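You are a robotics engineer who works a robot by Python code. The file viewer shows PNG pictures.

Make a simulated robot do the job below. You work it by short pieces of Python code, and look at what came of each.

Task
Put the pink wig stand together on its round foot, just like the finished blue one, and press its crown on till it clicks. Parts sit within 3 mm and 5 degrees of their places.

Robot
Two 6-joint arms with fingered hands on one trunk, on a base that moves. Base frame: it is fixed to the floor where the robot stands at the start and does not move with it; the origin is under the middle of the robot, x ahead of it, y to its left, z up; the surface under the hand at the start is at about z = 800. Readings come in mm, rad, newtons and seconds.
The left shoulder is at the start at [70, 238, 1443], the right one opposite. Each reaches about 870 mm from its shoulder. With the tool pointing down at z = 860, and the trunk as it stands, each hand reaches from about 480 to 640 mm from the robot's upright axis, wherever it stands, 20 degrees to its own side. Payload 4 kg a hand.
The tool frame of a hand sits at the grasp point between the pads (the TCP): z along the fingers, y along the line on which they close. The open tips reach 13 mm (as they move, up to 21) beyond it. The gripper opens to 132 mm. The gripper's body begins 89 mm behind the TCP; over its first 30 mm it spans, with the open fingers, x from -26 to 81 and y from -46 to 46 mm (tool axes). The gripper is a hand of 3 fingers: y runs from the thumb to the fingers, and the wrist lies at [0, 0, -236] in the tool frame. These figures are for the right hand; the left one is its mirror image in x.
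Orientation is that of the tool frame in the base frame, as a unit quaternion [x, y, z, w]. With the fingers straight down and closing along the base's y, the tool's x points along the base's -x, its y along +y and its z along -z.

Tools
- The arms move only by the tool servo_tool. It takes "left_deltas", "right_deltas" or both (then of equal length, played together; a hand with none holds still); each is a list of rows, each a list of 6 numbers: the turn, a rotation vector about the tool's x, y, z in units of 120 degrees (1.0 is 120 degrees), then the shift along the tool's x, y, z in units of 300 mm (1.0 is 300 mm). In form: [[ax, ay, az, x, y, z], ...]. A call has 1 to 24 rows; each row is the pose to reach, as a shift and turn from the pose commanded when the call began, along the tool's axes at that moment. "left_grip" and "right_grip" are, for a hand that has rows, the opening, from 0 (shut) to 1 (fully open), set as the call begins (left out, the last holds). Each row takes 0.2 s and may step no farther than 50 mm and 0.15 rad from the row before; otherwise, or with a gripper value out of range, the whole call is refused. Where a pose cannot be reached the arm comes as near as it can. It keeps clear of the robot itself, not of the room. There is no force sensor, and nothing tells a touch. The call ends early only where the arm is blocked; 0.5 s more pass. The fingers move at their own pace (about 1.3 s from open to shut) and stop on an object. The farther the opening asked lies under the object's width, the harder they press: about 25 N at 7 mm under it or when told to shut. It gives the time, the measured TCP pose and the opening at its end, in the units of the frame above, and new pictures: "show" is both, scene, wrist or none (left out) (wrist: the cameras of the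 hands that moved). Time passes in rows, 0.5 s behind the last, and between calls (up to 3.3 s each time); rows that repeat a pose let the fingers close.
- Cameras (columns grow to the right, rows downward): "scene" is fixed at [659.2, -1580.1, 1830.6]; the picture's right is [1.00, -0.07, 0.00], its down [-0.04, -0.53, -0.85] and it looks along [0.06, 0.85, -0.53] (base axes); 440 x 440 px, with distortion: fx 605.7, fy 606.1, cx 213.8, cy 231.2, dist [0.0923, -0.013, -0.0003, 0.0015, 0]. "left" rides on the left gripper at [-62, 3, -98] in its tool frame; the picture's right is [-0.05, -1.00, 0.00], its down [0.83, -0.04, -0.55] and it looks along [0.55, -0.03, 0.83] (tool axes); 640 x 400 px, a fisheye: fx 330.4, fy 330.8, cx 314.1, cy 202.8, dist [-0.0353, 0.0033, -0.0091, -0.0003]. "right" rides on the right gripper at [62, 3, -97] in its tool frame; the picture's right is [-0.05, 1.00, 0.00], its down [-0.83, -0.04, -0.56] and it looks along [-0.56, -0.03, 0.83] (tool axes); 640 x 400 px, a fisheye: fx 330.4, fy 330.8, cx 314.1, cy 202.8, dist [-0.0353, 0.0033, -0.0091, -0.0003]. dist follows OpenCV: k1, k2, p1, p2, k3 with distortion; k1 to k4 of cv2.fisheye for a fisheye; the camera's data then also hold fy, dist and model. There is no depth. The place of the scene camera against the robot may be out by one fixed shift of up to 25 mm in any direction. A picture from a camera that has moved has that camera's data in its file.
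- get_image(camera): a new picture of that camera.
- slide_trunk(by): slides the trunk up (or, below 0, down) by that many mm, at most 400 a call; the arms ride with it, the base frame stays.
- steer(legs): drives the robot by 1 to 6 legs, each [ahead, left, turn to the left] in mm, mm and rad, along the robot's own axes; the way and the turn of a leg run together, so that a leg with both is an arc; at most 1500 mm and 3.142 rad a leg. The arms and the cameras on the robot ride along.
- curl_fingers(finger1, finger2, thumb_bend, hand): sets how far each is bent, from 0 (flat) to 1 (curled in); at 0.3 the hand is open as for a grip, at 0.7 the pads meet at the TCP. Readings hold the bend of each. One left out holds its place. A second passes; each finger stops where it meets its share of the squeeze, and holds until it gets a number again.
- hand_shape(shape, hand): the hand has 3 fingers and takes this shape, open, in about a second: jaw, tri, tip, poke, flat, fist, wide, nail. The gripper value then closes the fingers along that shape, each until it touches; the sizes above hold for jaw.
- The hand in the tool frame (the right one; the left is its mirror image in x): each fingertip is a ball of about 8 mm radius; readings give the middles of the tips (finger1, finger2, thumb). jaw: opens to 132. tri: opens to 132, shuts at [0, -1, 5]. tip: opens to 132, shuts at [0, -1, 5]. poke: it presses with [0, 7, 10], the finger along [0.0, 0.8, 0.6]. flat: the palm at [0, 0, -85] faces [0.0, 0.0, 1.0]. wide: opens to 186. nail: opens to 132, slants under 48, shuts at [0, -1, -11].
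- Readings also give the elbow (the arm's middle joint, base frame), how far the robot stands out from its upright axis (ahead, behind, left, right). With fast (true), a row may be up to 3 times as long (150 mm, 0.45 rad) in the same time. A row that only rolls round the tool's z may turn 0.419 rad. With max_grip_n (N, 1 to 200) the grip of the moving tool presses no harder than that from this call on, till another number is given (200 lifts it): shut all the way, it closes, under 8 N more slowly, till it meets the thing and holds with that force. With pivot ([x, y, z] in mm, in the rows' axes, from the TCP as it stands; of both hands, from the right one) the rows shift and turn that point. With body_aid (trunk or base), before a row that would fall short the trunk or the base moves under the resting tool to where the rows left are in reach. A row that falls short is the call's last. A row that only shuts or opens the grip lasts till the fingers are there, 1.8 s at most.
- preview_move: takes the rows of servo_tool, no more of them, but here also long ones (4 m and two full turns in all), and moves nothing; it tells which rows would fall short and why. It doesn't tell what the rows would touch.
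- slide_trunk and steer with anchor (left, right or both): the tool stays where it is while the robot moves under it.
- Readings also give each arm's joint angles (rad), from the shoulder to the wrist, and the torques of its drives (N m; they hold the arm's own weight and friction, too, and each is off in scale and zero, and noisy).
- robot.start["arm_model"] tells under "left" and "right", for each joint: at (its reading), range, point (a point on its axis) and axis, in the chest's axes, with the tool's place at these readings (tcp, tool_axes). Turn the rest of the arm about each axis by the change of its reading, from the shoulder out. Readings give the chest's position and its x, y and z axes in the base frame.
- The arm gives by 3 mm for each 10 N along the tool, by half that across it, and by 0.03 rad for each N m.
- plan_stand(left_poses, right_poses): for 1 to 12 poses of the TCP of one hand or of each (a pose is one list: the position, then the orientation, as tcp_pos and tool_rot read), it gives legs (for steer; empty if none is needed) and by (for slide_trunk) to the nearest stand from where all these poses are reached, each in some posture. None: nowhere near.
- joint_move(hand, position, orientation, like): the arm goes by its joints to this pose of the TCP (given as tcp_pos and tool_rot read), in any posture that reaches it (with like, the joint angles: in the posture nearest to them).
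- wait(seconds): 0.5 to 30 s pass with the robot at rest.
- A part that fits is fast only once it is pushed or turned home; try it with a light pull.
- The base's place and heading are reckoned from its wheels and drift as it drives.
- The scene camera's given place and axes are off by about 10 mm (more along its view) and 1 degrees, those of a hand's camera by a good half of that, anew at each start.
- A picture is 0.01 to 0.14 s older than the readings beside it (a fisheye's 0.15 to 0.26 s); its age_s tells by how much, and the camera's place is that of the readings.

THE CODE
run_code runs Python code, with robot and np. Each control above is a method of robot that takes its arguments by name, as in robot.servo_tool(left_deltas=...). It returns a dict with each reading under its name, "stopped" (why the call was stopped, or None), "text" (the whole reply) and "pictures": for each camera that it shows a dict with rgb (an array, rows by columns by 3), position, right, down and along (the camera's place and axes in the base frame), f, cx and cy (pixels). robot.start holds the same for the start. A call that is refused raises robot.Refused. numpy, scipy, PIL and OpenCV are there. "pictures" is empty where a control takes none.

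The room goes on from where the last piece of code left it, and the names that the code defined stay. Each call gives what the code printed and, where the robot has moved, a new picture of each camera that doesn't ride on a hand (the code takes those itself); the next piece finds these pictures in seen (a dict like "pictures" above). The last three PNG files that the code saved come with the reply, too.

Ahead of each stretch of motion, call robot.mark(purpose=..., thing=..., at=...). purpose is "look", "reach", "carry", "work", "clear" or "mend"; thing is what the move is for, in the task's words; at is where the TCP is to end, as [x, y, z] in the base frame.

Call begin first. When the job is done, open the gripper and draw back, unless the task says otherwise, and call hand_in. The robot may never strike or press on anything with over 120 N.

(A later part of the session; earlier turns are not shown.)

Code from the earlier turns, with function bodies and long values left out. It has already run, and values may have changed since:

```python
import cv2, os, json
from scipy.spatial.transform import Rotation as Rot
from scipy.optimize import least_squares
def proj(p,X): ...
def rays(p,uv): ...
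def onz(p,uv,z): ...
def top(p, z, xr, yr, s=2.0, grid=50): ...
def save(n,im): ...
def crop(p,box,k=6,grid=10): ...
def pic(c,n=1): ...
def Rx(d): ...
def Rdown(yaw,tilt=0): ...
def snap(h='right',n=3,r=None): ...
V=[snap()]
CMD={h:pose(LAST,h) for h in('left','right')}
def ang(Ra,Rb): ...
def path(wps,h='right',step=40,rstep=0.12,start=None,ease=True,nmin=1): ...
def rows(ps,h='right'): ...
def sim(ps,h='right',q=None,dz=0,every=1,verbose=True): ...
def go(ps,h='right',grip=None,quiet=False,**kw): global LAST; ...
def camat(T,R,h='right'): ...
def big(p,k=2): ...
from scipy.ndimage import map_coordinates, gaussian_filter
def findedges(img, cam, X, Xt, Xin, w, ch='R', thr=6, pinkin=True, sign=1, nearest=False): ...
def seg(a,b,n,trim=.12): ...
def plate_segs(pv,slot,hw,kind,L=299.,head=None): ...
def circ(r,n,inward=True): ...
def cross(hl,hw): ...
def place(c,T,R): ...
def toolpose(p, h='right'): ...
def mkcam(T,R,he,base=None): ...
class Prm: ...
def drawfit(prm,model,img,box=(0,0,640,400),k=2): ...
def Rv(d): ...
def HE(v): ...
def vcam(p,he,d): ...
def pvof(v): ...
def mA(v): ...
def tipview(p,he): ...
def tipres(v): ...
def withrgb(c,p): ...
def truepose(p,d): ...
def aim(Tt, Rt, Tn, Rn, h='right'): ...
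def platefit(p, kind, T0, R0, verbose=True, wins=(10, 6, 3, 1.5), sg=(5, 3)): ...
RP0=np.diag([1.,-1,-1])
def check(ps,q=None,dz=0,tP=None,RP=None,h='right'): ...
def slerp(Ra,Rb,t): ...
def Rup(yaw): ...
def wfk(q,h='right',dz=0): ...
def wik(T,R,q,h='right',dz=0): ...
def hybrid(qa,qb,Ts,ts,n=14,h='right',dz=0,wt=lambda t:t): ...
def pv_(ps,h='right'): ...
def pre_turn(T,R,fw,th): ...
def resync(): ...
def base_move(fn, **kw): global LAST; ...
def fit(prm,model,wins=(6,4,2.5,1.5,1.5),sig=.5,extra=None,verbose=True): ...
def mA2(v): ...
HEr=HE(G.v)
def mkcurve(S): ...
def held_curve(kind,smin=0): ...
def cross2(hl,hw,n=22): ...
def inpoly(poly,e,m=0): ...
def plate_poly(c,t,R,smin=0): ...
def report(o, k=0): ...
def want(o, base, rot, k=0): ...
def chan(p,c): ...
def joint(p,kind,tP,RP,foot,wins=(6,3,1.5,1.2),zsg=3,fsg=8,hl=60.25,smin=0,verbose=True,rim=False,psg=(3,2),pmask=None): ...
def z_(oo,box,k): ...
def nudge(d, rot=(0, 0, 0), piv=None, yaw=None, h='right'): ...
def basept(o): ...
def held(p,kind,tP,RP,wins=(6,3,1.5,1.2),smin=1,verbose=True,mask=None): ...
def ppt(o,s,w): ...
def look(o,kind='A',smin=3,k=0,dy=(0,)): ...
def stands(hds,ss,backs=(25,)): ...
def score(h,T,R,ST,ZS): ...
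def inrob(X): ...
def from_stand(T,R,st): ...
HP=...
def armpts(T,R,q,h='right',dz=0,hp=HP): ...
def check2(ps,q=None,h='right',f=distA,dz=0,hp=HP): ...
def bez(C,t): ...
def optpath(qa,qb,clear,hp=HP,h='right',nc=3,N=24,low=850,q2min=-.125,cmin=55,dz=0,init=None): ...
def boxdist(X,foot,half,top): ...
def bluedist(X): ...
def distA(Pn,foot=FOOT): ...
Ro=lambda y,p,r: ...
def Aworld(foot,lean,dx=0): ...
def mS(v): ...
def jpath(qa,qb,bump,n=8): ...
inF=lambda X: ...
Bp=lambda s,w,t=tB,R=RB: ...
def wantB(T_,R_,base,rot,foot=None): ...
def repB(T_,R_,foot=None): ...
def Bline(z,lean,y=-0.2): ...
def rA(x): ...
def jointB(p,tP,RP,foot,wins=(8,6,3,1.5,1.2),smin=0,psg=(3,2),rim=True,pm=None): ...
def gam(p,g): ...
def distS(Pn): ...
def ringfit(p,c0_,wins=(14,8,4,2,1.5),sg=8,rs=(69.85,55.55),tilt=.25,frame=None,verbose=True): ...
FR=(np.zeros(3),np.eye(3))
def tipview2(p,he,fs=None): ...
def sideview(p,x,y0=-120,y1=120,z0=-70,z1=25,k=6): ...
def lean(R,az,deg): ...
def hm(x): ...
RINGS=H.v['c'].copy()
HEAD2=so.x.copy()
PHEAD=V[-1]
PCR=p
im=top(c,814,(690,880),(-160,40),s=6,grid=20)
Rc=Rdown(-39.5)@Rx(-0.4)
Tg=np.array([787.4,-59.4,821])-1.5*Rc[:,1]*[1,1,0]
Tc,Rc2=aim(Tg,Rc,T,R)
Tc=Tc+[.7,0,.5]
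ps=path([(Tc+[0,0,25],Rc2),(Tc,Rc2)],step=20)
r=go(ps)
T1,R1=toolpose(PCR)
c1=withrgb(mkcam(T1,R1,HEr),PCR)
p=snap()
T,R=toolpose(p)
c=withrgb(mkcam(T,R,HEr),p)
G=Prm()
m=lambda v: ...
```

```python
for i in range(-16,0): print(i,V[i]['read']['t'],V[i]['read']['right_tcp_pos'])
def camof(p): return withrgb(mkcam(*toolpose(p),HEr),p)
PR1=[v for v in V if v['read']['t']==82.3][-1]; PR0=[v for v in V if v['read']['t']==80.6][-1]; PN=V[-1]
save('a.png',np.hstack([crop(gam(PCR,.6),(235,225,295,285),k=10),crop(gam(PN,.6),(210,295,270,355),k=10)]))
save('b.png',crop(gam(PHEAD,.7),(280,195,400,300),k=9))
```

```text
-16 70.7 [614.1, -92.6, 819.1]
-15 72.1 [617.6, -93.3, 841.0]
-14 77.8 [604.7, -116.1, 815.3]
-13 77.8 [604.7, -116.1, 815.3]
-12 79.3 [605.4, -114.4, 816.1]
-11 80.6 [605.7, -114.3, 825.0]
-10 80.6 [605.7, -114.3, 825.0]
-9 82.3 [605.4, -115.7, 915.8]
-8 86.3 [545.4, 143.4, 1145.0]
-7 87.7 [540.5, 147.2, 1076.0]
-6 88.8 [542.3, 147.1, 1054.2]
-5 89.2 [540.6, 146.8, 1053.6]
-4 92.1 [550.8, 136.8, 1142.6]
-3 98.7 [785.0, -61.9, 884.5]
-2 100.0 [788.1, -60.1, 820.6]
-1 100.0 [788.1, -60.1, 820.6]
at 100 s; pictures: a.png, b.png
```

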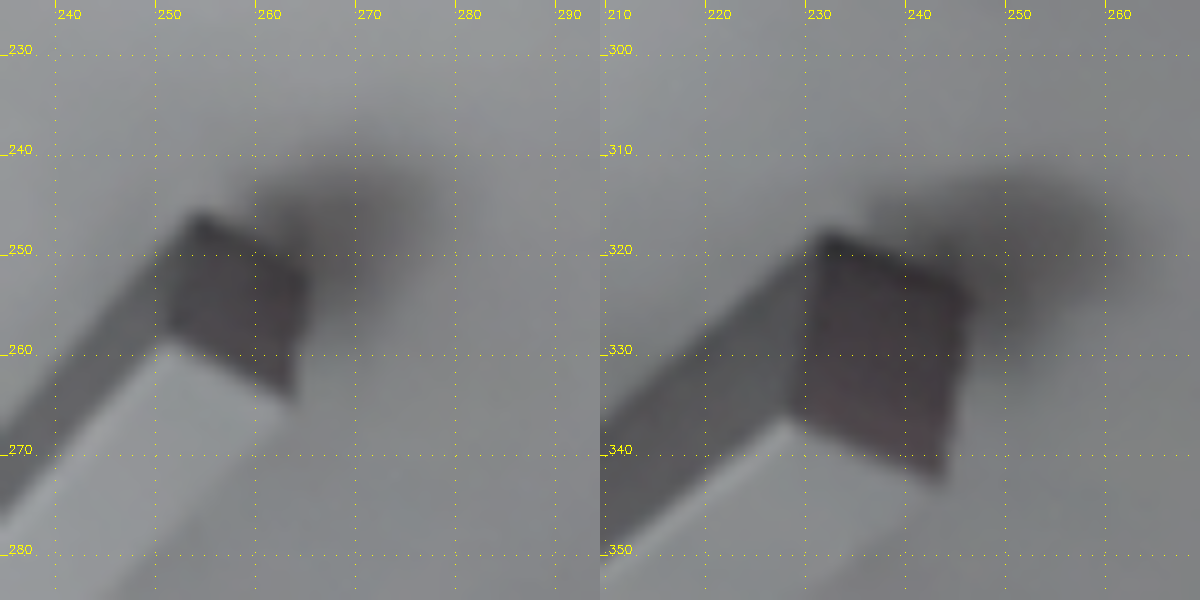

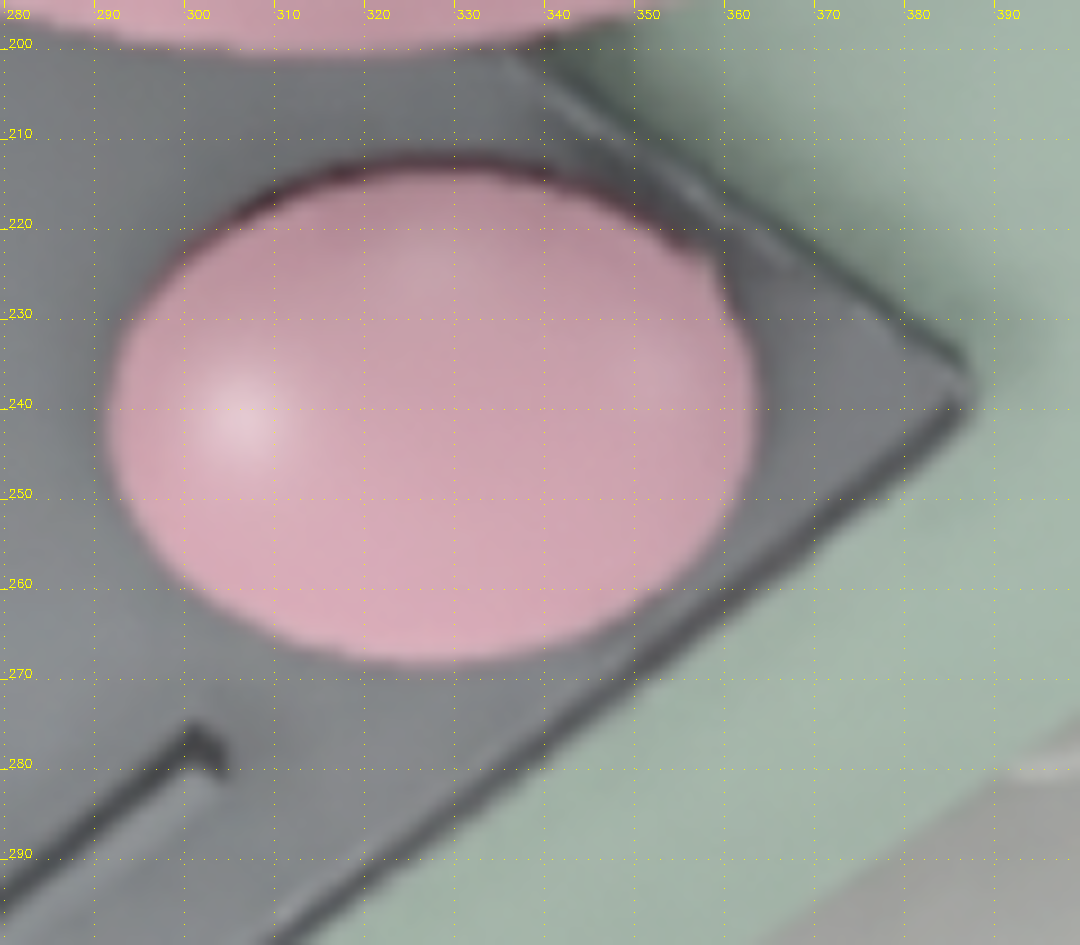

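```python
def tri2(obs):
    A=np.zeros((3,3)); b=np.zeros(3)
    for c_,u in obs:
        d=rays(c_,np.array([u],float))[0]; d/=np.linalg.norm(d); M=np.eye(3)-np.outer(d,d); A+=M; b+=M@c_['position']
    X=np.linalg.solve(A,b); return X,[ (proj(c_,X)[0]-u).round(1) for c_,u in obs]
cP,cN,cH,c1_,c0r=camof(PCR),camof(PN),camof(PHEAD),camof(PR1),camof(PR0)
print(tri2([(cP,(253.8,245.2)),(cN,(231.8,317.2))]))
print(tri2([(cP,(253.8,245.2)),(cN,(231.8,317.2)),(cH,(301,274.7))]))
print(tri2([(cP,(251.3,258.6)),(cN,(228.2,336.2))]))
print(tri2([(cP,(264,265.3)),(cN,(244,343.3))]))
G=Prm(); G.add('c',[789,-60,812],[8,8,6]); G.add('r',[61],3); G.add('h',[8],3)
views=[PCR,PHEAD,PR1,PR0]
for i in range(4): G.add('T%d'%i,[0,0,0],1.2); G.add('R%d'%i,[0,0,0],.15)
TP=[toolpose(v) for v in views]
def arc(r,cen,cam,near,lim):
    cv=place(circ(r,140),cen,np.eye(3)); t=np.linspace(0,2*np.pi,140,endpoint=False); az=np.arctan2(*(cam[:2]-np.array([789,-60]))[::-1]); k=np.cos(t-az)>np.cos(np.radians(lim))
    return [x[k] for x in cv]
def m(v):
    r=v['r'][0]; out=[(PN,cN,place(circ(r,140),v['c'],np.eye(3)),dict(b=.2))]
    for i,w in enumerate(views):
        cc=mkcam(TP[i][0]+v['T%d'%i],Rv(v['R%d'%i])@TP[i][1],HEr)
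        if i<2: out.append((w,cc,place(circ(r,140),v['c'],np.eye(3)) if i==0 else arc(r,v['c'],TP[i][0],1,130),dict(b=.2)))
        else:
            mk=(lambda e:(e[:,0]<447)&(e[:,1]<268)) if i==2 else (lambda e:(e[:,0]<512)&(e[:,1]<375))
            out.append((w,cc,arc(r,v['c'],TP[i][0],1,80),dict(b=.2,thr=10,mask=mk)))
            out.append((w,cc,arc(r,v['c']-[0,0,v['h'][0]],TP[i][0],1,80),dict(ch='C',thr=2,pinkin=False,mask=mk)))
    return out
fit(G,m,wins=(5,3,2,1.5,1.5),sig=.3)
save('a.png',drawfit(G,m,PR0,(405,285,560,400),7)); save('b.png',drawfit(G,m,PR1,(380,195,530,330),7))
```

```text
(array([ 822.08, -158.14,  801.25]), [array([1.1, 0.3]), array([-1.4, -0.4])])
(array([ 822.04, -157.66,  802.32]), [array([1.3, 0.9]), array([-1.3,  0.8]), array([-0.1, -0.6])])
(array([ 822.77, -159.13,  813.74]), [array([1.2, 0.3]), array([-1.5, -0.4])])
(array([ 832.65, -157.44,  813.97]), [array([1.1, 0.2]), array([-1.3, -0.3])])
edges 500 rms 0.14899059104644213
  c [789.48 -59.11 812.31] +- [0.12 0.1  0.26]
  r [60.19] +- [0.16]
  h [8.05] +- [0.07]
  T0 [ 1.72  0.42 -2.91] +- [0.14 0.14 0.18]
  R0 [ 0.04 -0.09 -0.  ] +- [0.09 0.09 0.15]
  T1 [-0.12  0.78 -1.09] +- [0.88 0.86 0.97]
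  R1 [ 0.19 -0.03  0.04] +- [0.1  0.1  0.13]
  T2 [-0.39 -1.28 -0.47] +- [0.86 0.52 0.86]
  R2 [-0.01  0.04 -0.06] +- [0.14 0.14 0.14]
  T3 [-0.97 -0.71 -3.83] +- [0.88 0.49 0.53]
  R3 [ 0.08  0.19 -0.02] +- [0.12 0.13 0.14]
at 100 s; pictures: a.png, b.png
```

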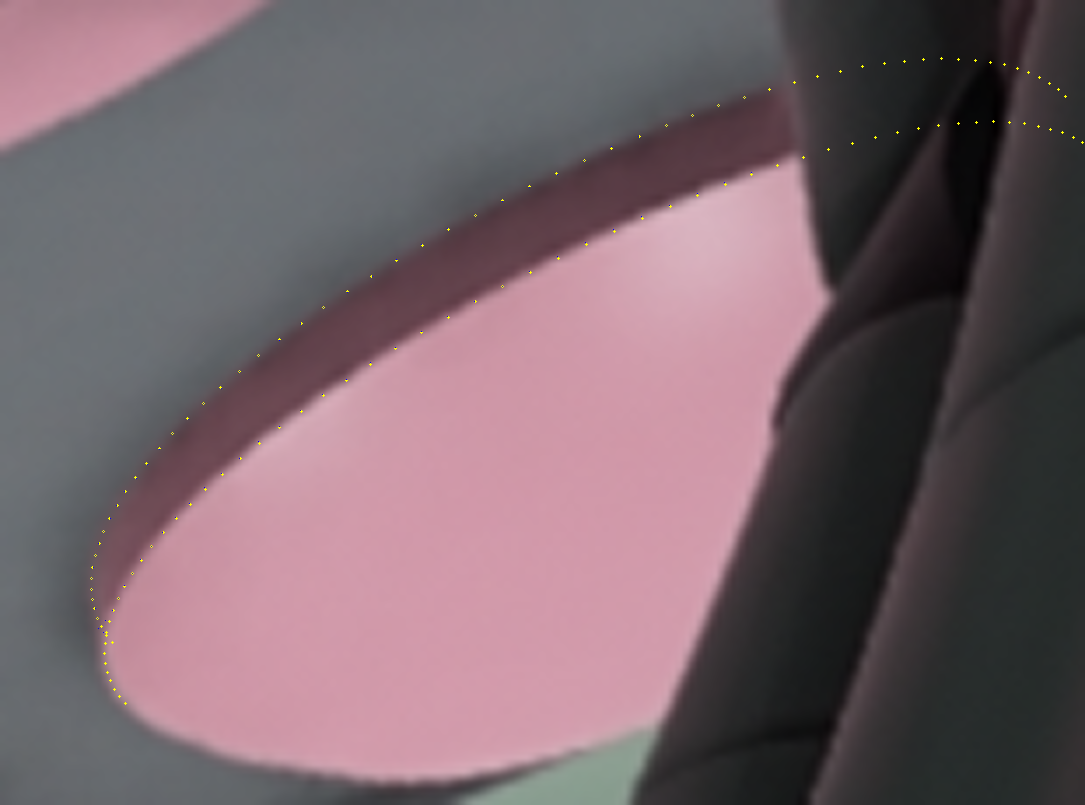

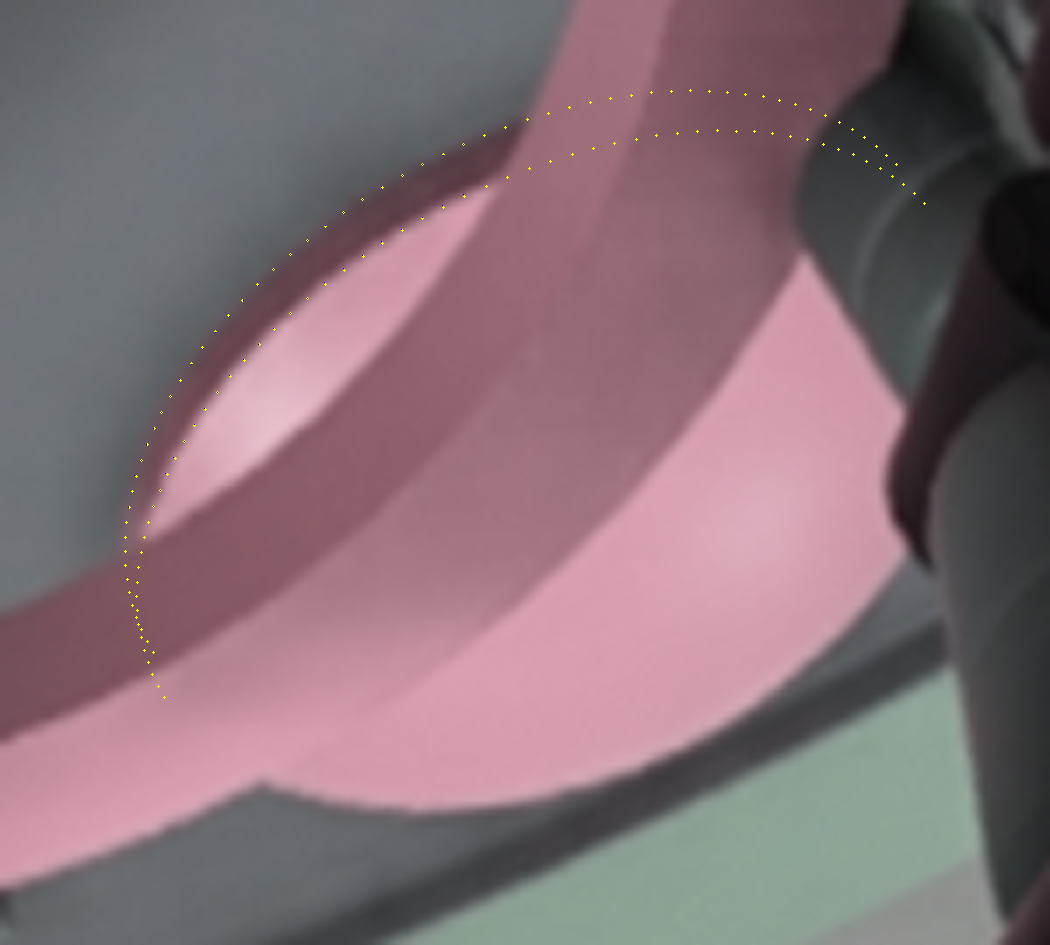

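```python
def crownfit(p,c0_,r=60.,tilt=2,frame=FR,wins=(12,6,3,1.5,1.5),sg=8,mask=None):
    T,R=frame or toolpose(p); H=Prm(); H.add('c',c0_,sg); H.add('d',[0,0],tilt); c=mkcam(T,R,HEr); o_=dict(b=.2)
    if mask: o_['mask']=mask
    m=lambda v:[(p,c,place(circ(r,140),v['c'],Rv([*v['d'],0])@(np.eye(3) if frame is None else RP0)),o_)]
    fit(H,m,wins=wins,sig=.3,verbose=False); return H,m
H,m=crownfit(PN,[-1,1,8]); print(H.v,H.sd,H.rms, PCR['read']['right_joint torques'])
T0,R0=CMD['right']; d=R0[:,0]*[1,1,0]*(-.7)
r=go([(T0+d+[0,0,z],R0) for z in (-4,-6.8)]); print(r['right_joint torques'],r['right_fingertips'])
p=snap(); V.append(p); H,m=crownfit(p,[0,1,1]); print(H.v,H.rms); save('a.png',drawfit(H,m,p))
```

```text
{'c': array([-0.55,  1.18,  7.88]), 'd': array([ 0.34, -0.34])} {'c': array([0.02, 0.03, 0.04]), 'd': array([0.06, 0.06])} 0.17312273518012009 [19.62, 3.31, -0.23, 4.35, -0.17, 0.23, -0.03]
t 100.7 stopped None {"right joints allow a turn about the tool's z of": [3.142, -2.618]} tcp [787.6 -61.9 815.8] err [-0.1  -0.96  5.  ] rot [ 0.05 -0.24  0.14] gap 130.1 chestz 1183.7
[17.65, 3.16, -0.38, 3.98, -0.08, 0.11, -0.08] [[11.7, 72.4, 5.0], [-11.9, 74.6, 4.8], [-0.2, -74.6, 4.4]]
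{'c': array([1.04, 1.35, 0.29]), 'd': array([ 0.36, -0.57])} 0.23671405170164453
at 101 s; pictures: scene, a.png
```

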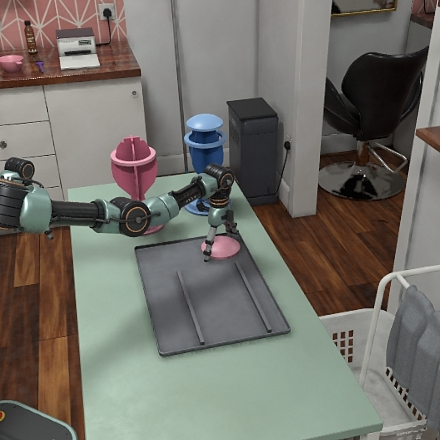

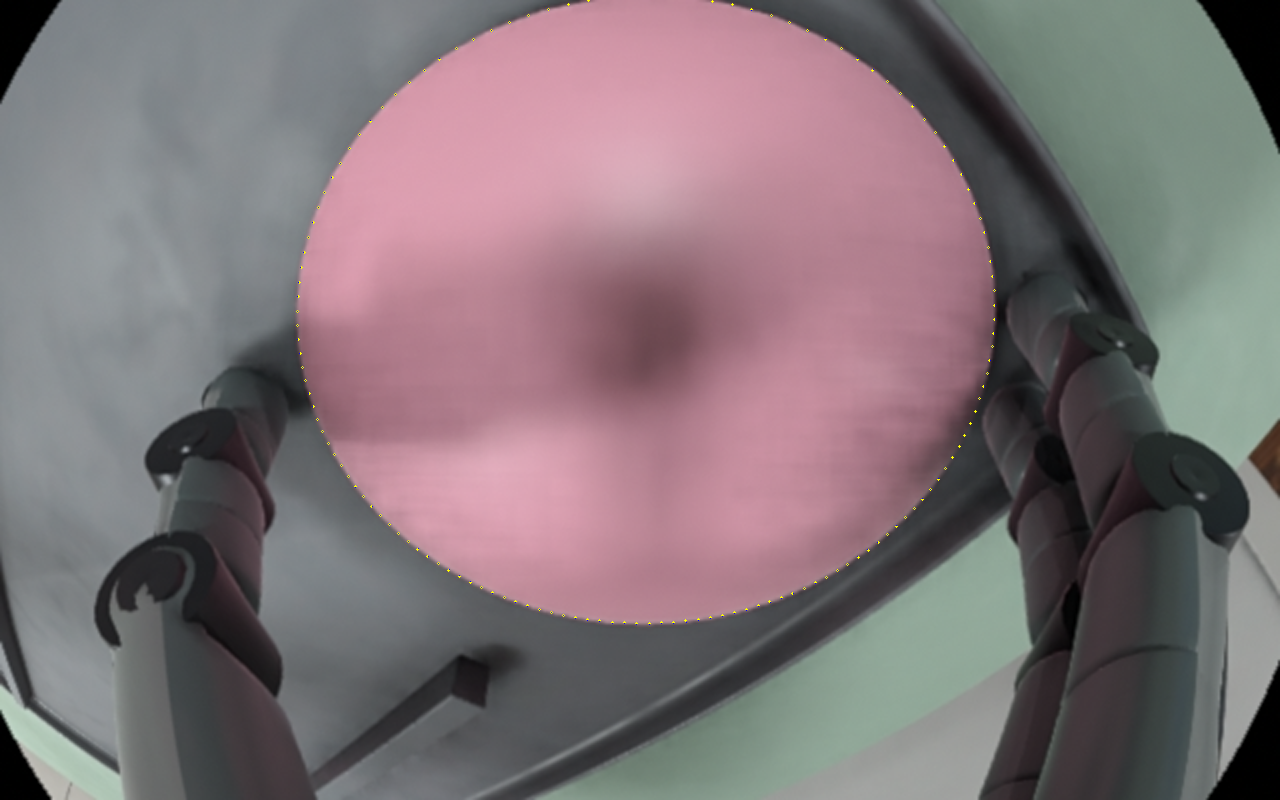

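```python
T0,R0=CMD['right']
r=go([(T0,R0)]*3,grip=0.52,max_grip_n=8); print(r['right_joint torques'],r['right_fingertips'])
p=snap(); V.append(p); H,m=crownfit(p,[1,0,0.5]); print(H.v,H.rms); save('a.png',drawfit(H,m,p))
if np.abs(H.v['c']-[0,0,.5]).max()<4.5 and np.abs(H.v['d']).max()<2.5 and 105<r['right_finger_gap']<124:
    robot.mark(purpose='carry',thing='pink crown',at=[787,-61,828])
    r=go([(T0+[0,0,z],R0) for z in (1.5,3.5,6,9.5,14)]); print(r['right_joint torques'],r['right_fingertips'])
    p=snap(); V.append(p); H,m=crownfit(p,H.v['c'],tilt=4); print(H.v,H.rms); save('b.png',drawfit(H,m,p))
```

```text
t 101.8 stopped None {"right joints allow a turn about the tool's z of": [3.142, -2.618]} tcp [787.5 -61.4 817. ] err [-0.2  -0.46  6.2 ] rot [ 0.05 -0.24  0.14] gap 109.5 chestz 1184.2
[15.64, 3.28, -0.42, 3.55, -0.04, -0.11, 0.05] [[12.3, 60.8, 5.4], [-11.6, 61.3, 5.2], [-0.4, -66.5, 4.2]]
{'c': array([ 0.36, -2.34,  1.26]), 'd': array([ 0.43, -0.53])} 0.26854681624115073
t 103.2 stopped None {"right joints allow a turn about the tool's z of": [3.142, -2.618]} tcp [788.2 -60.8 826.9] err [0.5  0.14 2.1 ] rot [ 0.09 -0.14  0.14] gap 107.5 chestz 1184.0
[20.54, 4.14, -0.63, 5.05, -0.13, 0.15, -0.08] [[12.3, 60.8, 5.4], [-12.0, 60.1, 4.7], [-0.2, -65.7, 3.9]]
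{'c': array([ 0.38, -2.73,  1.63]), 'd': array([ 0.05, -0.07])} 0.26968311926174815
at 103 s; pictures: scene, a.png, b.png
```

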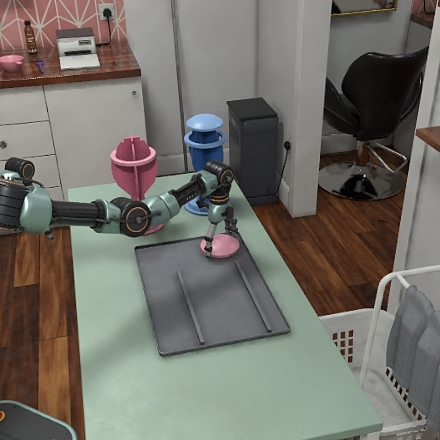

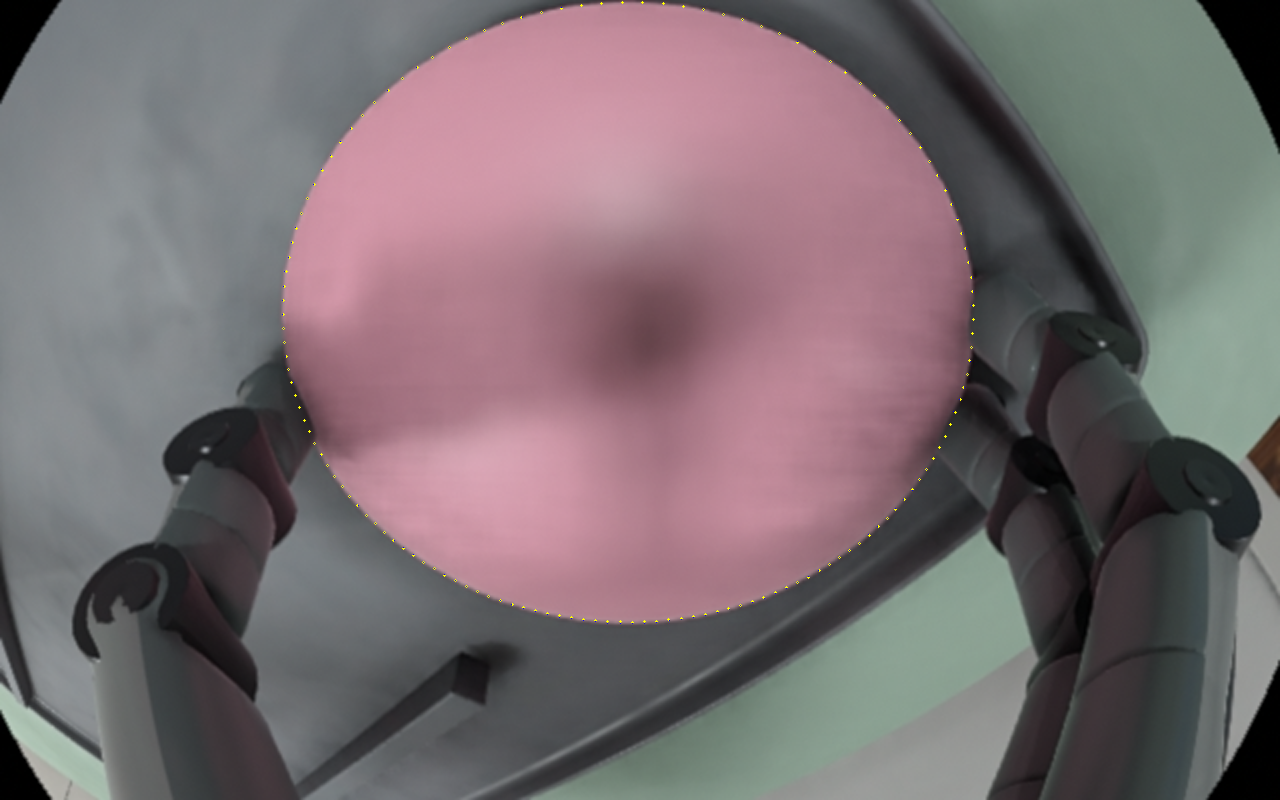

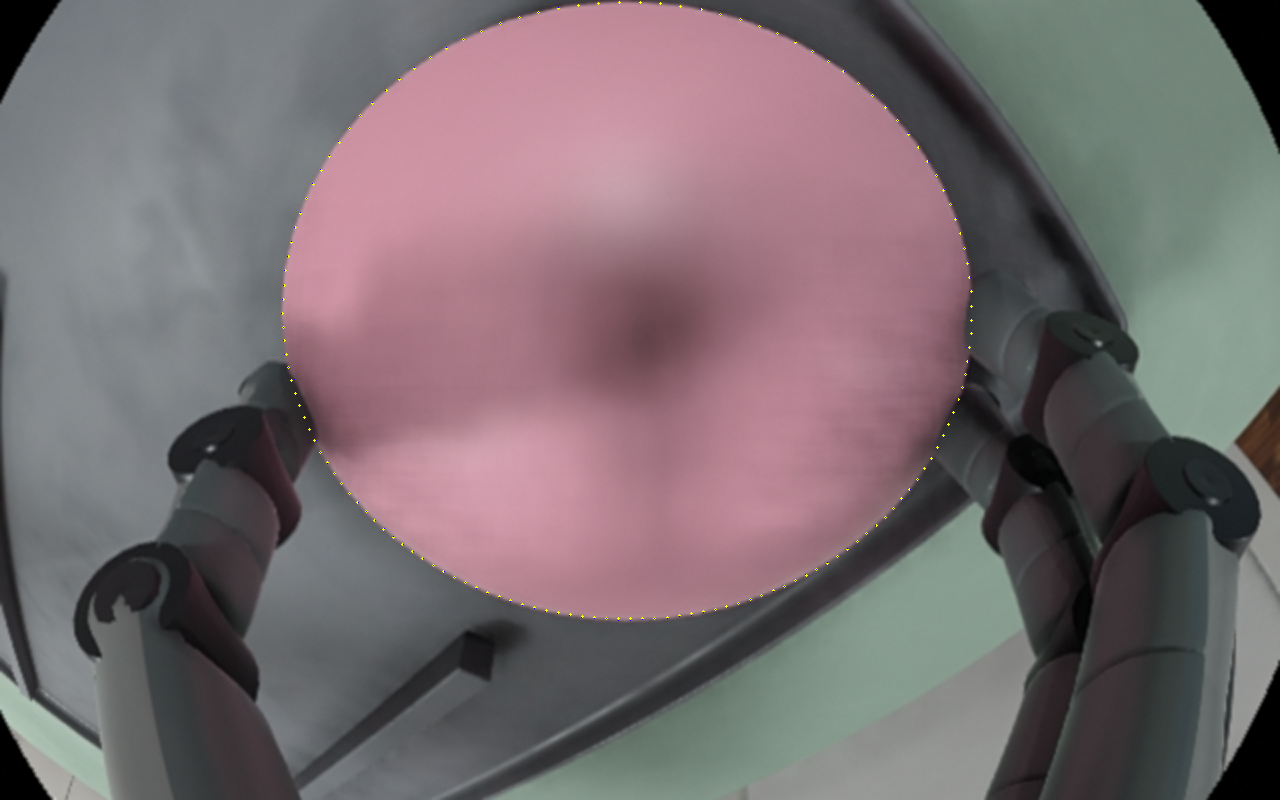

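```python
p=snap(); V.append(p); H,m=crownfit(p,H.v['c'],tilt=4); print(p['read']['t'],H.v,H.rms,p['read']['right_finger_gap'],p['read']['right_fingertips'],p['read']['trunk travel left (down, up)'])
save('b.png',np.hstack([sideview(p,0,-110,-30,k=8),sideview(p,12,30,110,k=8)]))
```

```text
103.2 {'c': array([ 0.38, -2.73,  1.64]), 'd': array([ 0.05, -0.06])} 0.26879077655267186 107.5 [[12.3, 60.8, 5.4], [-12.0, 60.1, 4.7], [-0.2, -65.7, 3.9]] [-628.0, 312.0]
at 103 s; pictures: b.png
```

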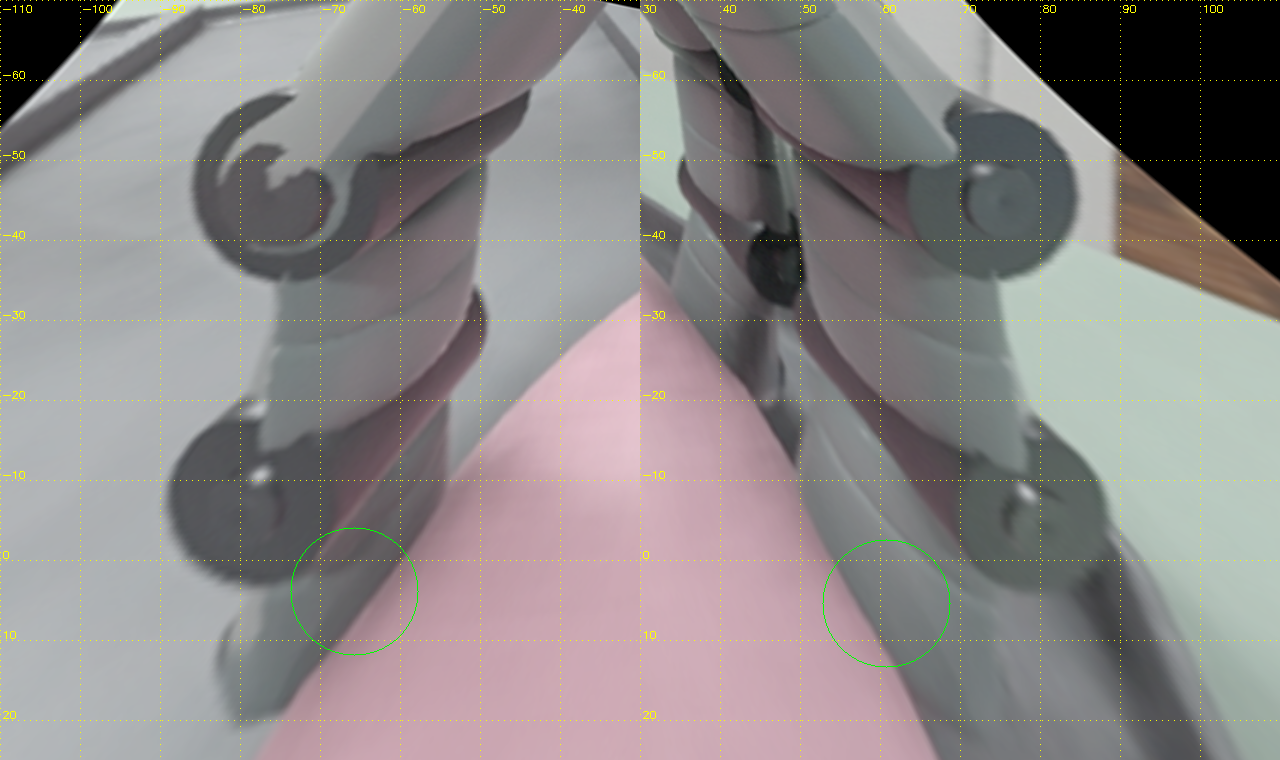

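```python
robot.mark(purpose='carry',thing='pink crown',at=[543,146,1138])
base_move(robot.slide_trunk,by=255)
p=snap(); V.append(p); H,m=crownfit(p,H.v['c'],tilt=4); print(H.v,H.rms,p['read']['right_finger_gap'],p['read']['right_fingertips']); save('a.png',drawfit(H,m,p))
Rt=Rdown(-40)@Rv([-H.v['d'][0],-H.v['d'][1],0])
Tt=np.r_[HEAD2[:2]-(Rt@H.v['c'])[:2],1138]; print(Tt)
Tcmd=Tt+[1.2,-1.2,-2]
ps=path([([725,-5,1125],lean(Rdown(-40),45,2)),([640,72,1143],lean(Rdown(-40),45,3)),(Tcmd,Rt)],step=36)
RH3=np.vstack([HP[8:],[[60*np.cos(a),60*np.sin(a),6,5] for a in np.linspace(0,2*np.pi,24,endpoint=False)],[[0,0,6,5],[30,0,6,5],[0,-68,5,10],[12,62,5,10],[-12,62,5,10]]])
check2(ps,f=distS,hp=RH3); print(pv_(ps))
```

```text
t 106.8 None {} [30.0, -305.1, 0.97] [35.2, -304.4, 1434.8] tcp [787.2, -60.0, 1080.8] cmd [ 786.9   -60.64 1075.6 ]
{'c': array([ 0.35, -2.79,  1.61]), 'd': array([-0.07, -0.02])} 0.2840535621393586 106.3 [[12.2, 60.2, 4.4], [-12.2, 58.9, 4.4], [-0.4, -67.3, 4.7]]
[ 543.1   144.87 1138.  ]
0 [ 777.  -52. 1086.] [ 0.98  0.42  0.73  0.23 -1.74 -0.22] e0.0 c75 dq0.04 clear 193 low 1071
1 [ 757.  -34. 1105.] [ 0.95  0.38  0.86  0.23 -1.82 -0.16] e0.0 c92 dq0.13 clear 172 low 1089
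2 [ 735.  -14. 1121.] [ 0.94  0.34  0.95  0.21 -1.88 -0.11] e0.0 c105 dq0.09 clear 151 low 1104
3 [ 711.    8. 1130.] [ 0.93  0.28  1.02  0.18 -1.92 -0.06] e0.0 c113 dq0.07 clear 123 low 1112
4 [ 687.   30. 1137.] [ 0.93  0.22  1.06  0.14 -1.94 -0.02] e0.0 c119 dq0.06 clear 94 low 1118
5 [ 663.   52. 1141.] [ 0.93  0.16  1.07  0.1  -1.95  0.01] e0.0 c121 dq0.07 clear 67 low 1123
6 [ 638.   74. 1143.] [ 0.94  0.09  1.07  0.05 -1.96  0.05] e0.0 c121 dq0.07 clear 39 low 1125
7 [ 612.   95. 1143.] [ 0.96  0.02  1.04  0.01 -1.96  0.08] e0.0 c118 dq0.07 clear 24 low 1125
8 [ 585.  115. 1141.] [ 0.98 -0.04  1.   -0.03 -1.95  0.12] e0.0 c112 dq0.06 clear 22 low 1125
9 [ 558.  134. 1138.] [ 1.   -0.1   0.94 -0.06 -1.93  0.16] e0.0 c104 dq0.06 clear 20 low 1123
10 [ 544.  144. 1136.] [ 1.01 -0.13  0.91 -0.07 -1.92  0.18] e0.0 c100 dq0.03 clear 18 low 1121
every row is in reach
at 107 s; pictures: scene, a.png
```

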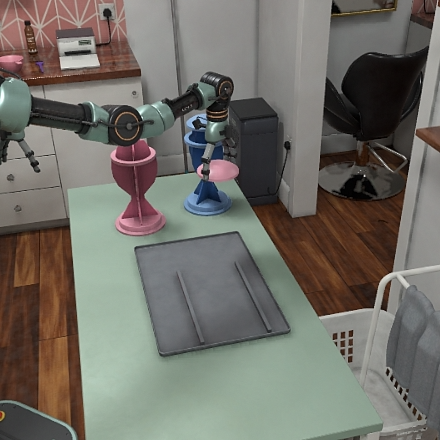

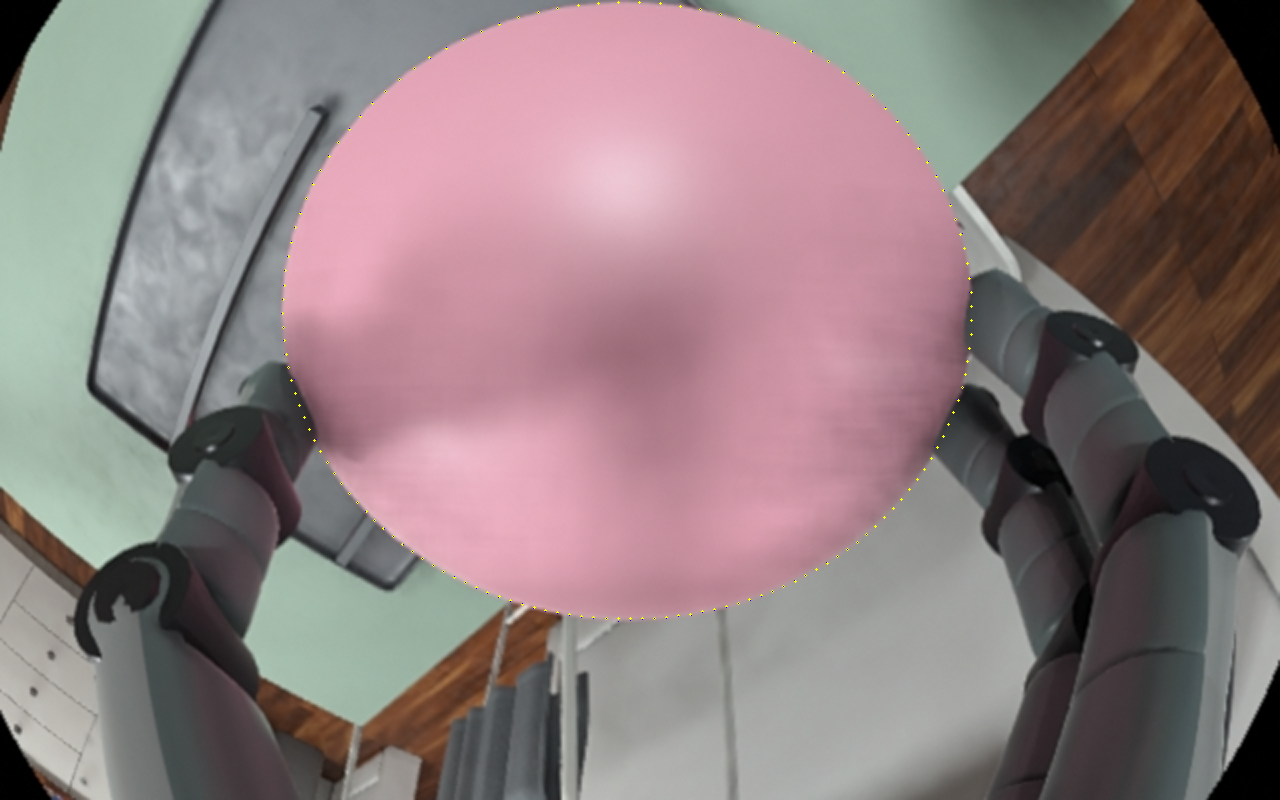

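```python
robot.mark(purpose='carry',thing='pink crown',at=[543,145,1138])
r=go(ps); print(r['right_joint torques'],r['right_joint angles'])
p=snap(n=5); V.append(p); H,m=crownfit(p,H.v['c'],tilt=4); print(H.v,H.rms,p['read']['right_finger_gap'],p['read']['right_fingertips']); save('a.png',big(p))
T,R=toolpose(p); print(T,'crown',T+R@H.v['c'],'head',HEAD2[:3])
s=pic('scene',6); save('c.png',crop(s,(95,95,245,200),k=8,grid=0))
```

```text
t 110.2 stopped None {"right joints allow a turn about the tool's z of": [2.793, -3.142]} tcp [ 544.   144.3 1142.7] err [-0.3   0.63  6.7 ] rot [ 0.11 -0.2  -0.13] gap 106.0 chestz 1435.4
[22.03, -1.0, -0.62, 5.16, -0.06, 0.12, -0.05] [1.007, -0.131, 0.0, 0.946, -0.077, -1.948, 0.183]
{'c': array([ 0.47, -3.72,  1.16]), 'd': array([ 0.27, -0.05])} 0.3103411652788498 106.0 [[12.2, 60.2, 4.4], [-12.2, 58.9, 4.4], [-0.4, -67.3, 4.7]]
[ 544.12  144.6  1142.54] crown [ 541.37  142.06 1141.36] head [ 541.04  142.95 1112.71]
at 110 s; pictures: scene, a.png, c.png
```

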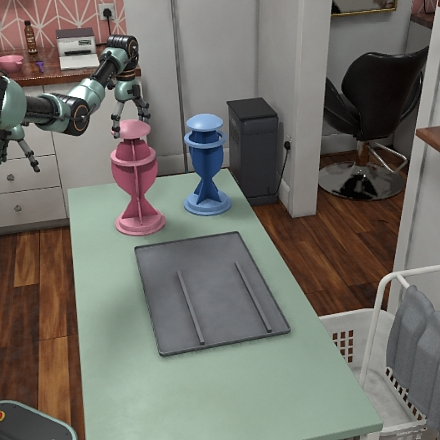

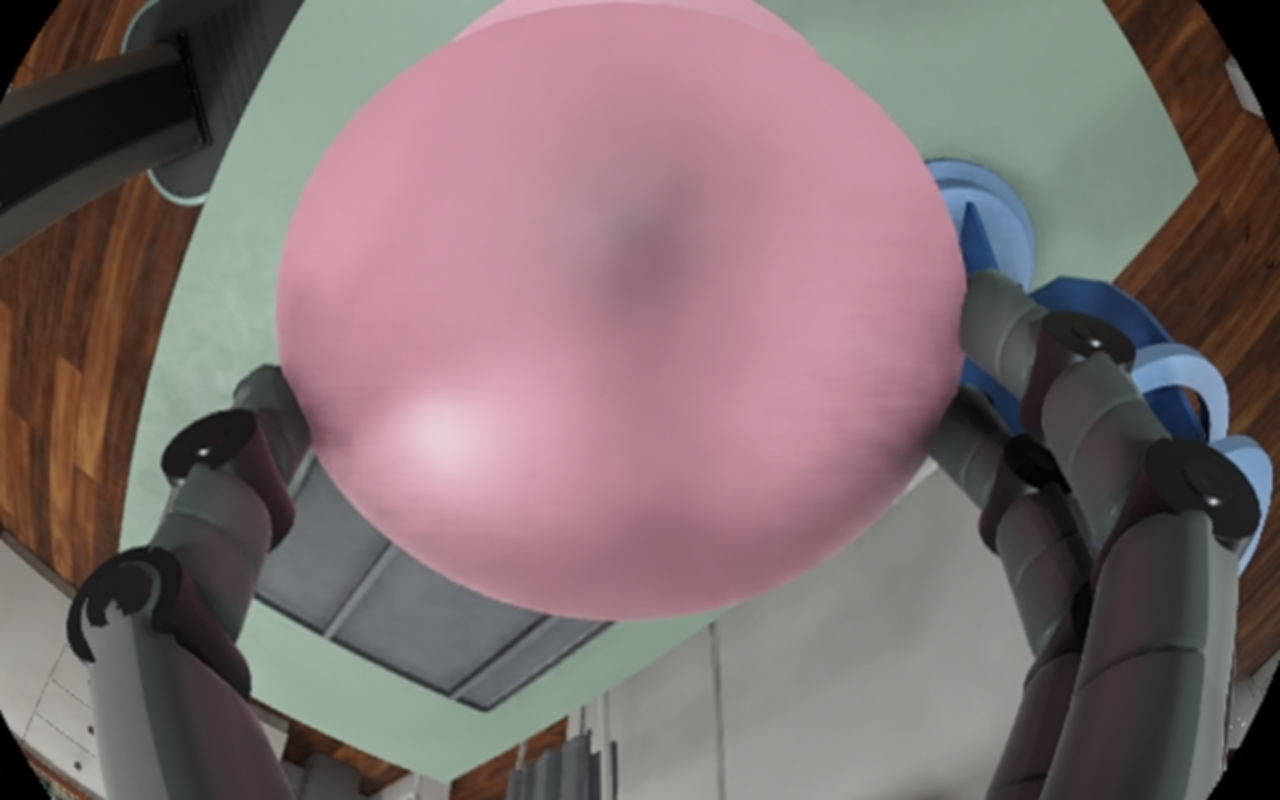

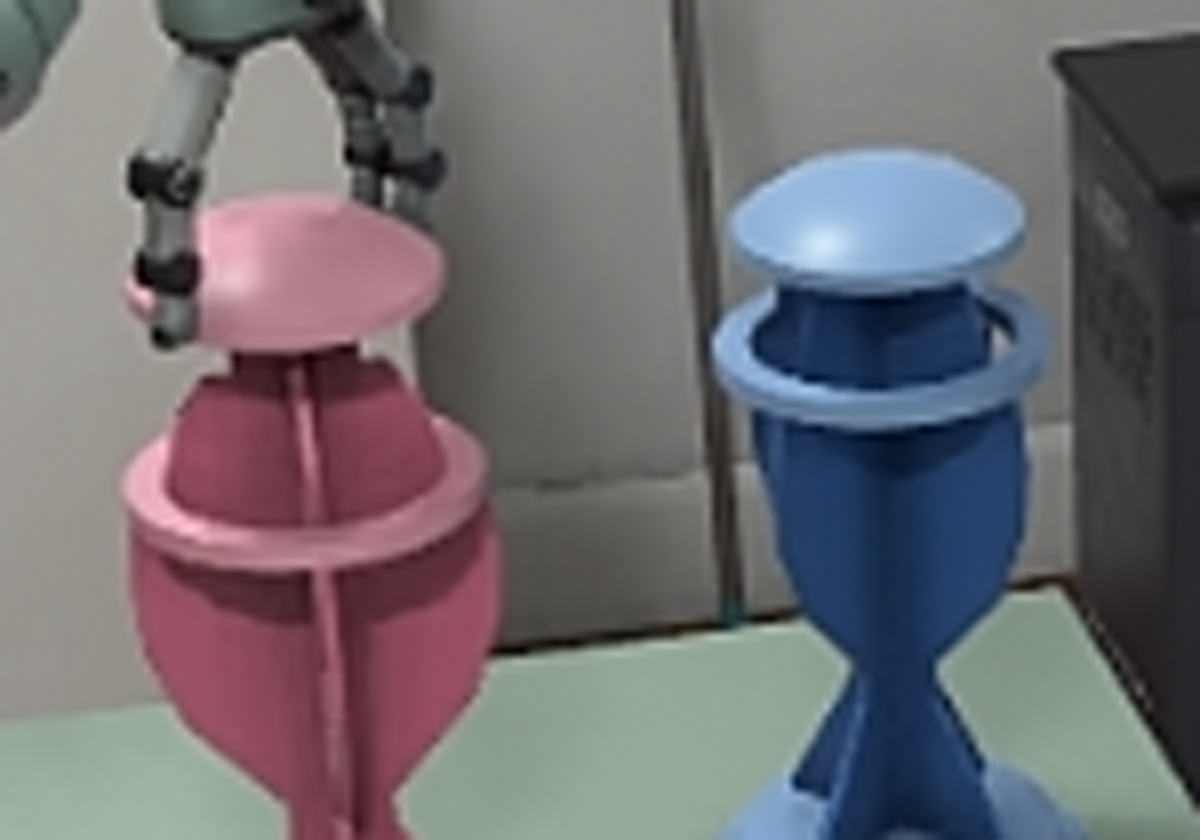

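```python
from scipy.ndimage import gaussian_filter as gf
cH=camof(PHEAD)
def hp_(p):
    g=np.log(p['rgb'].astype(float).mean(2)+12); return gf(g,.8)-gf(g,3.5)
def polymask(P):
    m_=np.zeros((400,640),np.uint8); cv2.fillPoly(m_,[(np.array(P)/2).round().astype(np.int32)],1); return m_>0
def band(P,w):
    m_=np.zeros((400,640),np.uint8); cv2.polylines(m_,[(np.array(P)/2).round().astype(np.int32)],False,1,w); return m_>0
REG=[(band([(290,8),(250,80),(225,135)],7)|band([(197,210),(172,280),(150,350)],7)|band([(1120,10),(1165,95),(1200,175),(1140,243)],7)|band([(300,700),(445,770),(500,742)],7)|band([(590,695),(680,640)],7),803),
     (polymask([(290,590),(350,560),(470,620),(560,630),(490,705),(470,705)]),807),
     (polymask([(950,135),(1000,150),(1045,200),(1045,250),(990,240),(975,170)]),818),
     (polymask([(10,270),(130,215),(160,225),(125,370),(60,520),(10,490)])|polymask([(1145,10),(1180,10),(1255,170),(1225,290),(1170,255),(1220,180)]),0)]
Iref=hp_(PHEAD); XS=[];IS=[]
for mk,z in REG:
    yy,xx=np.nonzero(mk); XS.append(onz(cH,np.c_[xx,yy].astype(float),z)); IS.append(Iref[yy,xx])
XS=np.vstack(XS); IS=np.concatenate(IS)
def occl(p):
    a=p['rgb'].astype(float); pink=(a[...,0]-a[...,1]>18)&(a[...,2]>a[...,1])
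    m_=cv2.morphologyEx(pink.astype(np.uint8),cv2.MORPH_OPEN,np.ones((5,5)))>0
    m_|=polymask([(225,355),(320,355),(320,470),(260,640),(340,800),(90,800),(55,600),(150,430)])|polymask([(950,260),(1040,265),(1145,330),(1275,500),(1230,800),(1020,800),(920,440)])
    return cv2.dilate(m_.astype(np.uint8),np.ones((11,11)))>0
def land(p,verbose=True):
    T,R=toolpose(p); I=hp_(p); oc=occl(p); x=np.zeros(7)
    f=lambda x:(T+x[:3],Rv(x[3:6])@R)
    for it in range(3):
        u=proj(mkcam(*f(x),HEr),XS); ui=np.clip(u.round().astype(int),0,[639,399]); k=~oc[ui[:,1],ui[:,0]]&(u[:,0]>4)&(u[:,0]<635)&(u[:,1]>4)&(u[:,1]<395)&(np.hypot(u[:,0]-314,u[:,1]-203)<312)
        def r(x):
            u=proj(mkcam(*f(x),HEr),XS[k]); return np.r_[(map_coordinates(I,[u[:,1],u[:,0]],order=1)-IS[k]*(1+x[6]))/.03,x[:3]/2,x[3:6]/.3]
        so=least_squares(r,x,loss='soft_l1',diff_step=None,x_scale=[1,1,1,.1,.1,.1,.1]); x=so.x
    sd=np.sqrt(np.diag(np.linalg.inv(so.jac.T@so.jac)))*2
    if verbose: print('land',x,'sd',sd,k.sum(),np.std(so.fun))
    return f(x)
TL,RL=land(p); print('tool',TL,'crown',TL+RL@H.v['c'],'normal',RL@Rv([*H.v['d'],0])[:,2],'head',HEAD2[:3],'ring',RINGS)
G=Prm(); G.add('c',RINGS,[5,5,.3]); cc=mkcam(TL,RL,HEr)
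mm=lambda v:[(p,cc,place(circ(69.85,400),v['c'],np.eye(3)),dict(b=.2,mask=lambda e:(e[:,1]<np.where(e[:,0]<314,16,25))))]
fit(G,mm,wins=(5,3,1.5,1.5),sig=.3)
save('a.png',drawfit(G,mm,p,(200,0,440,60),5))
for v in V:
    if v['read']['t'] in(86.3,):
        a,b=land(v); print(v['read']['t'],a, a-toolpose(v)[0])
```

```text
land [-0.48 -1.41  0.67 -0.1  -0.03 -0.03 -0.04] sd [0.08 0.1  0.06 0.01 0.01 0.01 0.01] 17724 0.41265926126106667
tool [ 543.65  143.19 1143.21] crown [ 540.89  140.65 1142.04] normal [ 0. -0. -1.] head [ 541.04  142.95 1112.71] ring [ 540.52  142.66 1057.85]
edges 27 rms 0.08931006117753112
  c [ 540.51  142.76 1057.84] +- [0.07 0.06 0.3 ]
land [-0.46 -1.43  1.35 -0.06 -0.05 -0.07 -0.03] sd [0.08 0.11 0.06 0.01 0.01 0.01 0.01] 15281 0.3739888599288493
86.3 [ 545.2   142.27 1146.15] [-0.46 -1.43  1.35]
at 110 s; pictures: a.png
```

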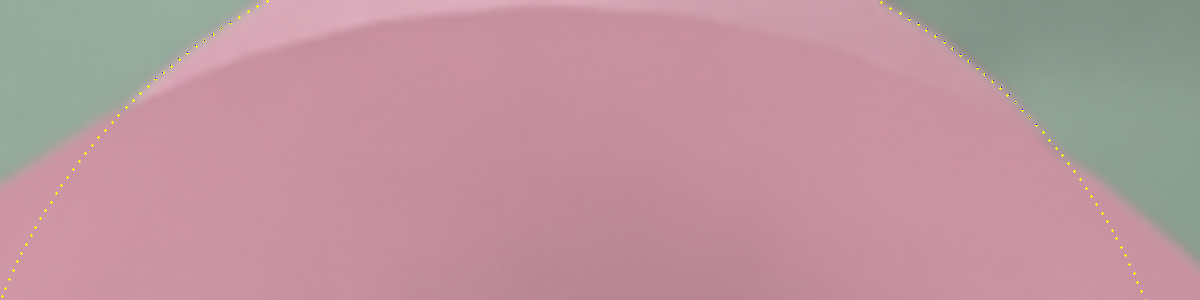

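```python
def state(n=4,fitland=True):
    global H,TL,RL,CC
    p=snap(n=n); V.append(p); H,m=crownfit(p,H.v['c'],tilt=4,wins=(6,3,1.5,1.5),mask=lambda e:e[:,1]>12); TL,RL=land(p,False); CC=TL+RL@H.v['c']; nn=RL@Rv([*H.v['d'],0])[:,2]
    rd=p['read']
    print('t',rd['t'],'in hand',H.v['c'],H.v['d'],'| tool',TL,'-cmd',TL-CMD['right'][0],'| crown-head',CC[:2]-HEAD2[:2],'underside over step %.1f'%(CC[2]-8-(HEAD2[2]-11.5)),'tilt',np.degrees(nn[:2]),'| gap',rd['right_finger_gap'],rd['right_fingertips'],'tq',rd['right_joint torques'])
    return p
T0,R0=CMD['right']; d=np.array([.1,2.3,0])
r=go([(T0+d*k+[0,0,z],R0) for k,z in ((.7,-6),(1,-13),(1,-17.5))])
p=state(); save('a.png',big(p))
s=pic('scene',6); save('c.png',crop(s,(95,95,245,200),k=8,grid=0))
```

```text
t 111.2 stopped None {"right joints allow a turn about the tool's z of": [2.793, -3.142]} tcp [ 545.6  147.3 1124.4] err [1.2  1.33 5.9 ] rot [ 0.11 -0.2  -0.13] gap 106.0 chestz 1435.4
t 111.2 in hand [ 0.49 -3.75  1.16] [ 0.18 -0.1 ] | tool [ 545.3   145.44 1126.84] -cmd [ 0.89 -0.53  8.34] | crown-head [ 1.47 -0.06] underside over step 16.5 tilt [ 0.14 -0.15] | gap 106.0 [[12.2, 60.2, 4.4], [-12.2, 58.9, 4.4], [-0.4, -67.3, 4.7]] tq [21.82, -1.07, -0.38, 4.75, -0.11, 0.14, 0.02]
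at 111 s; pictures: scene, a.png, c.png
```

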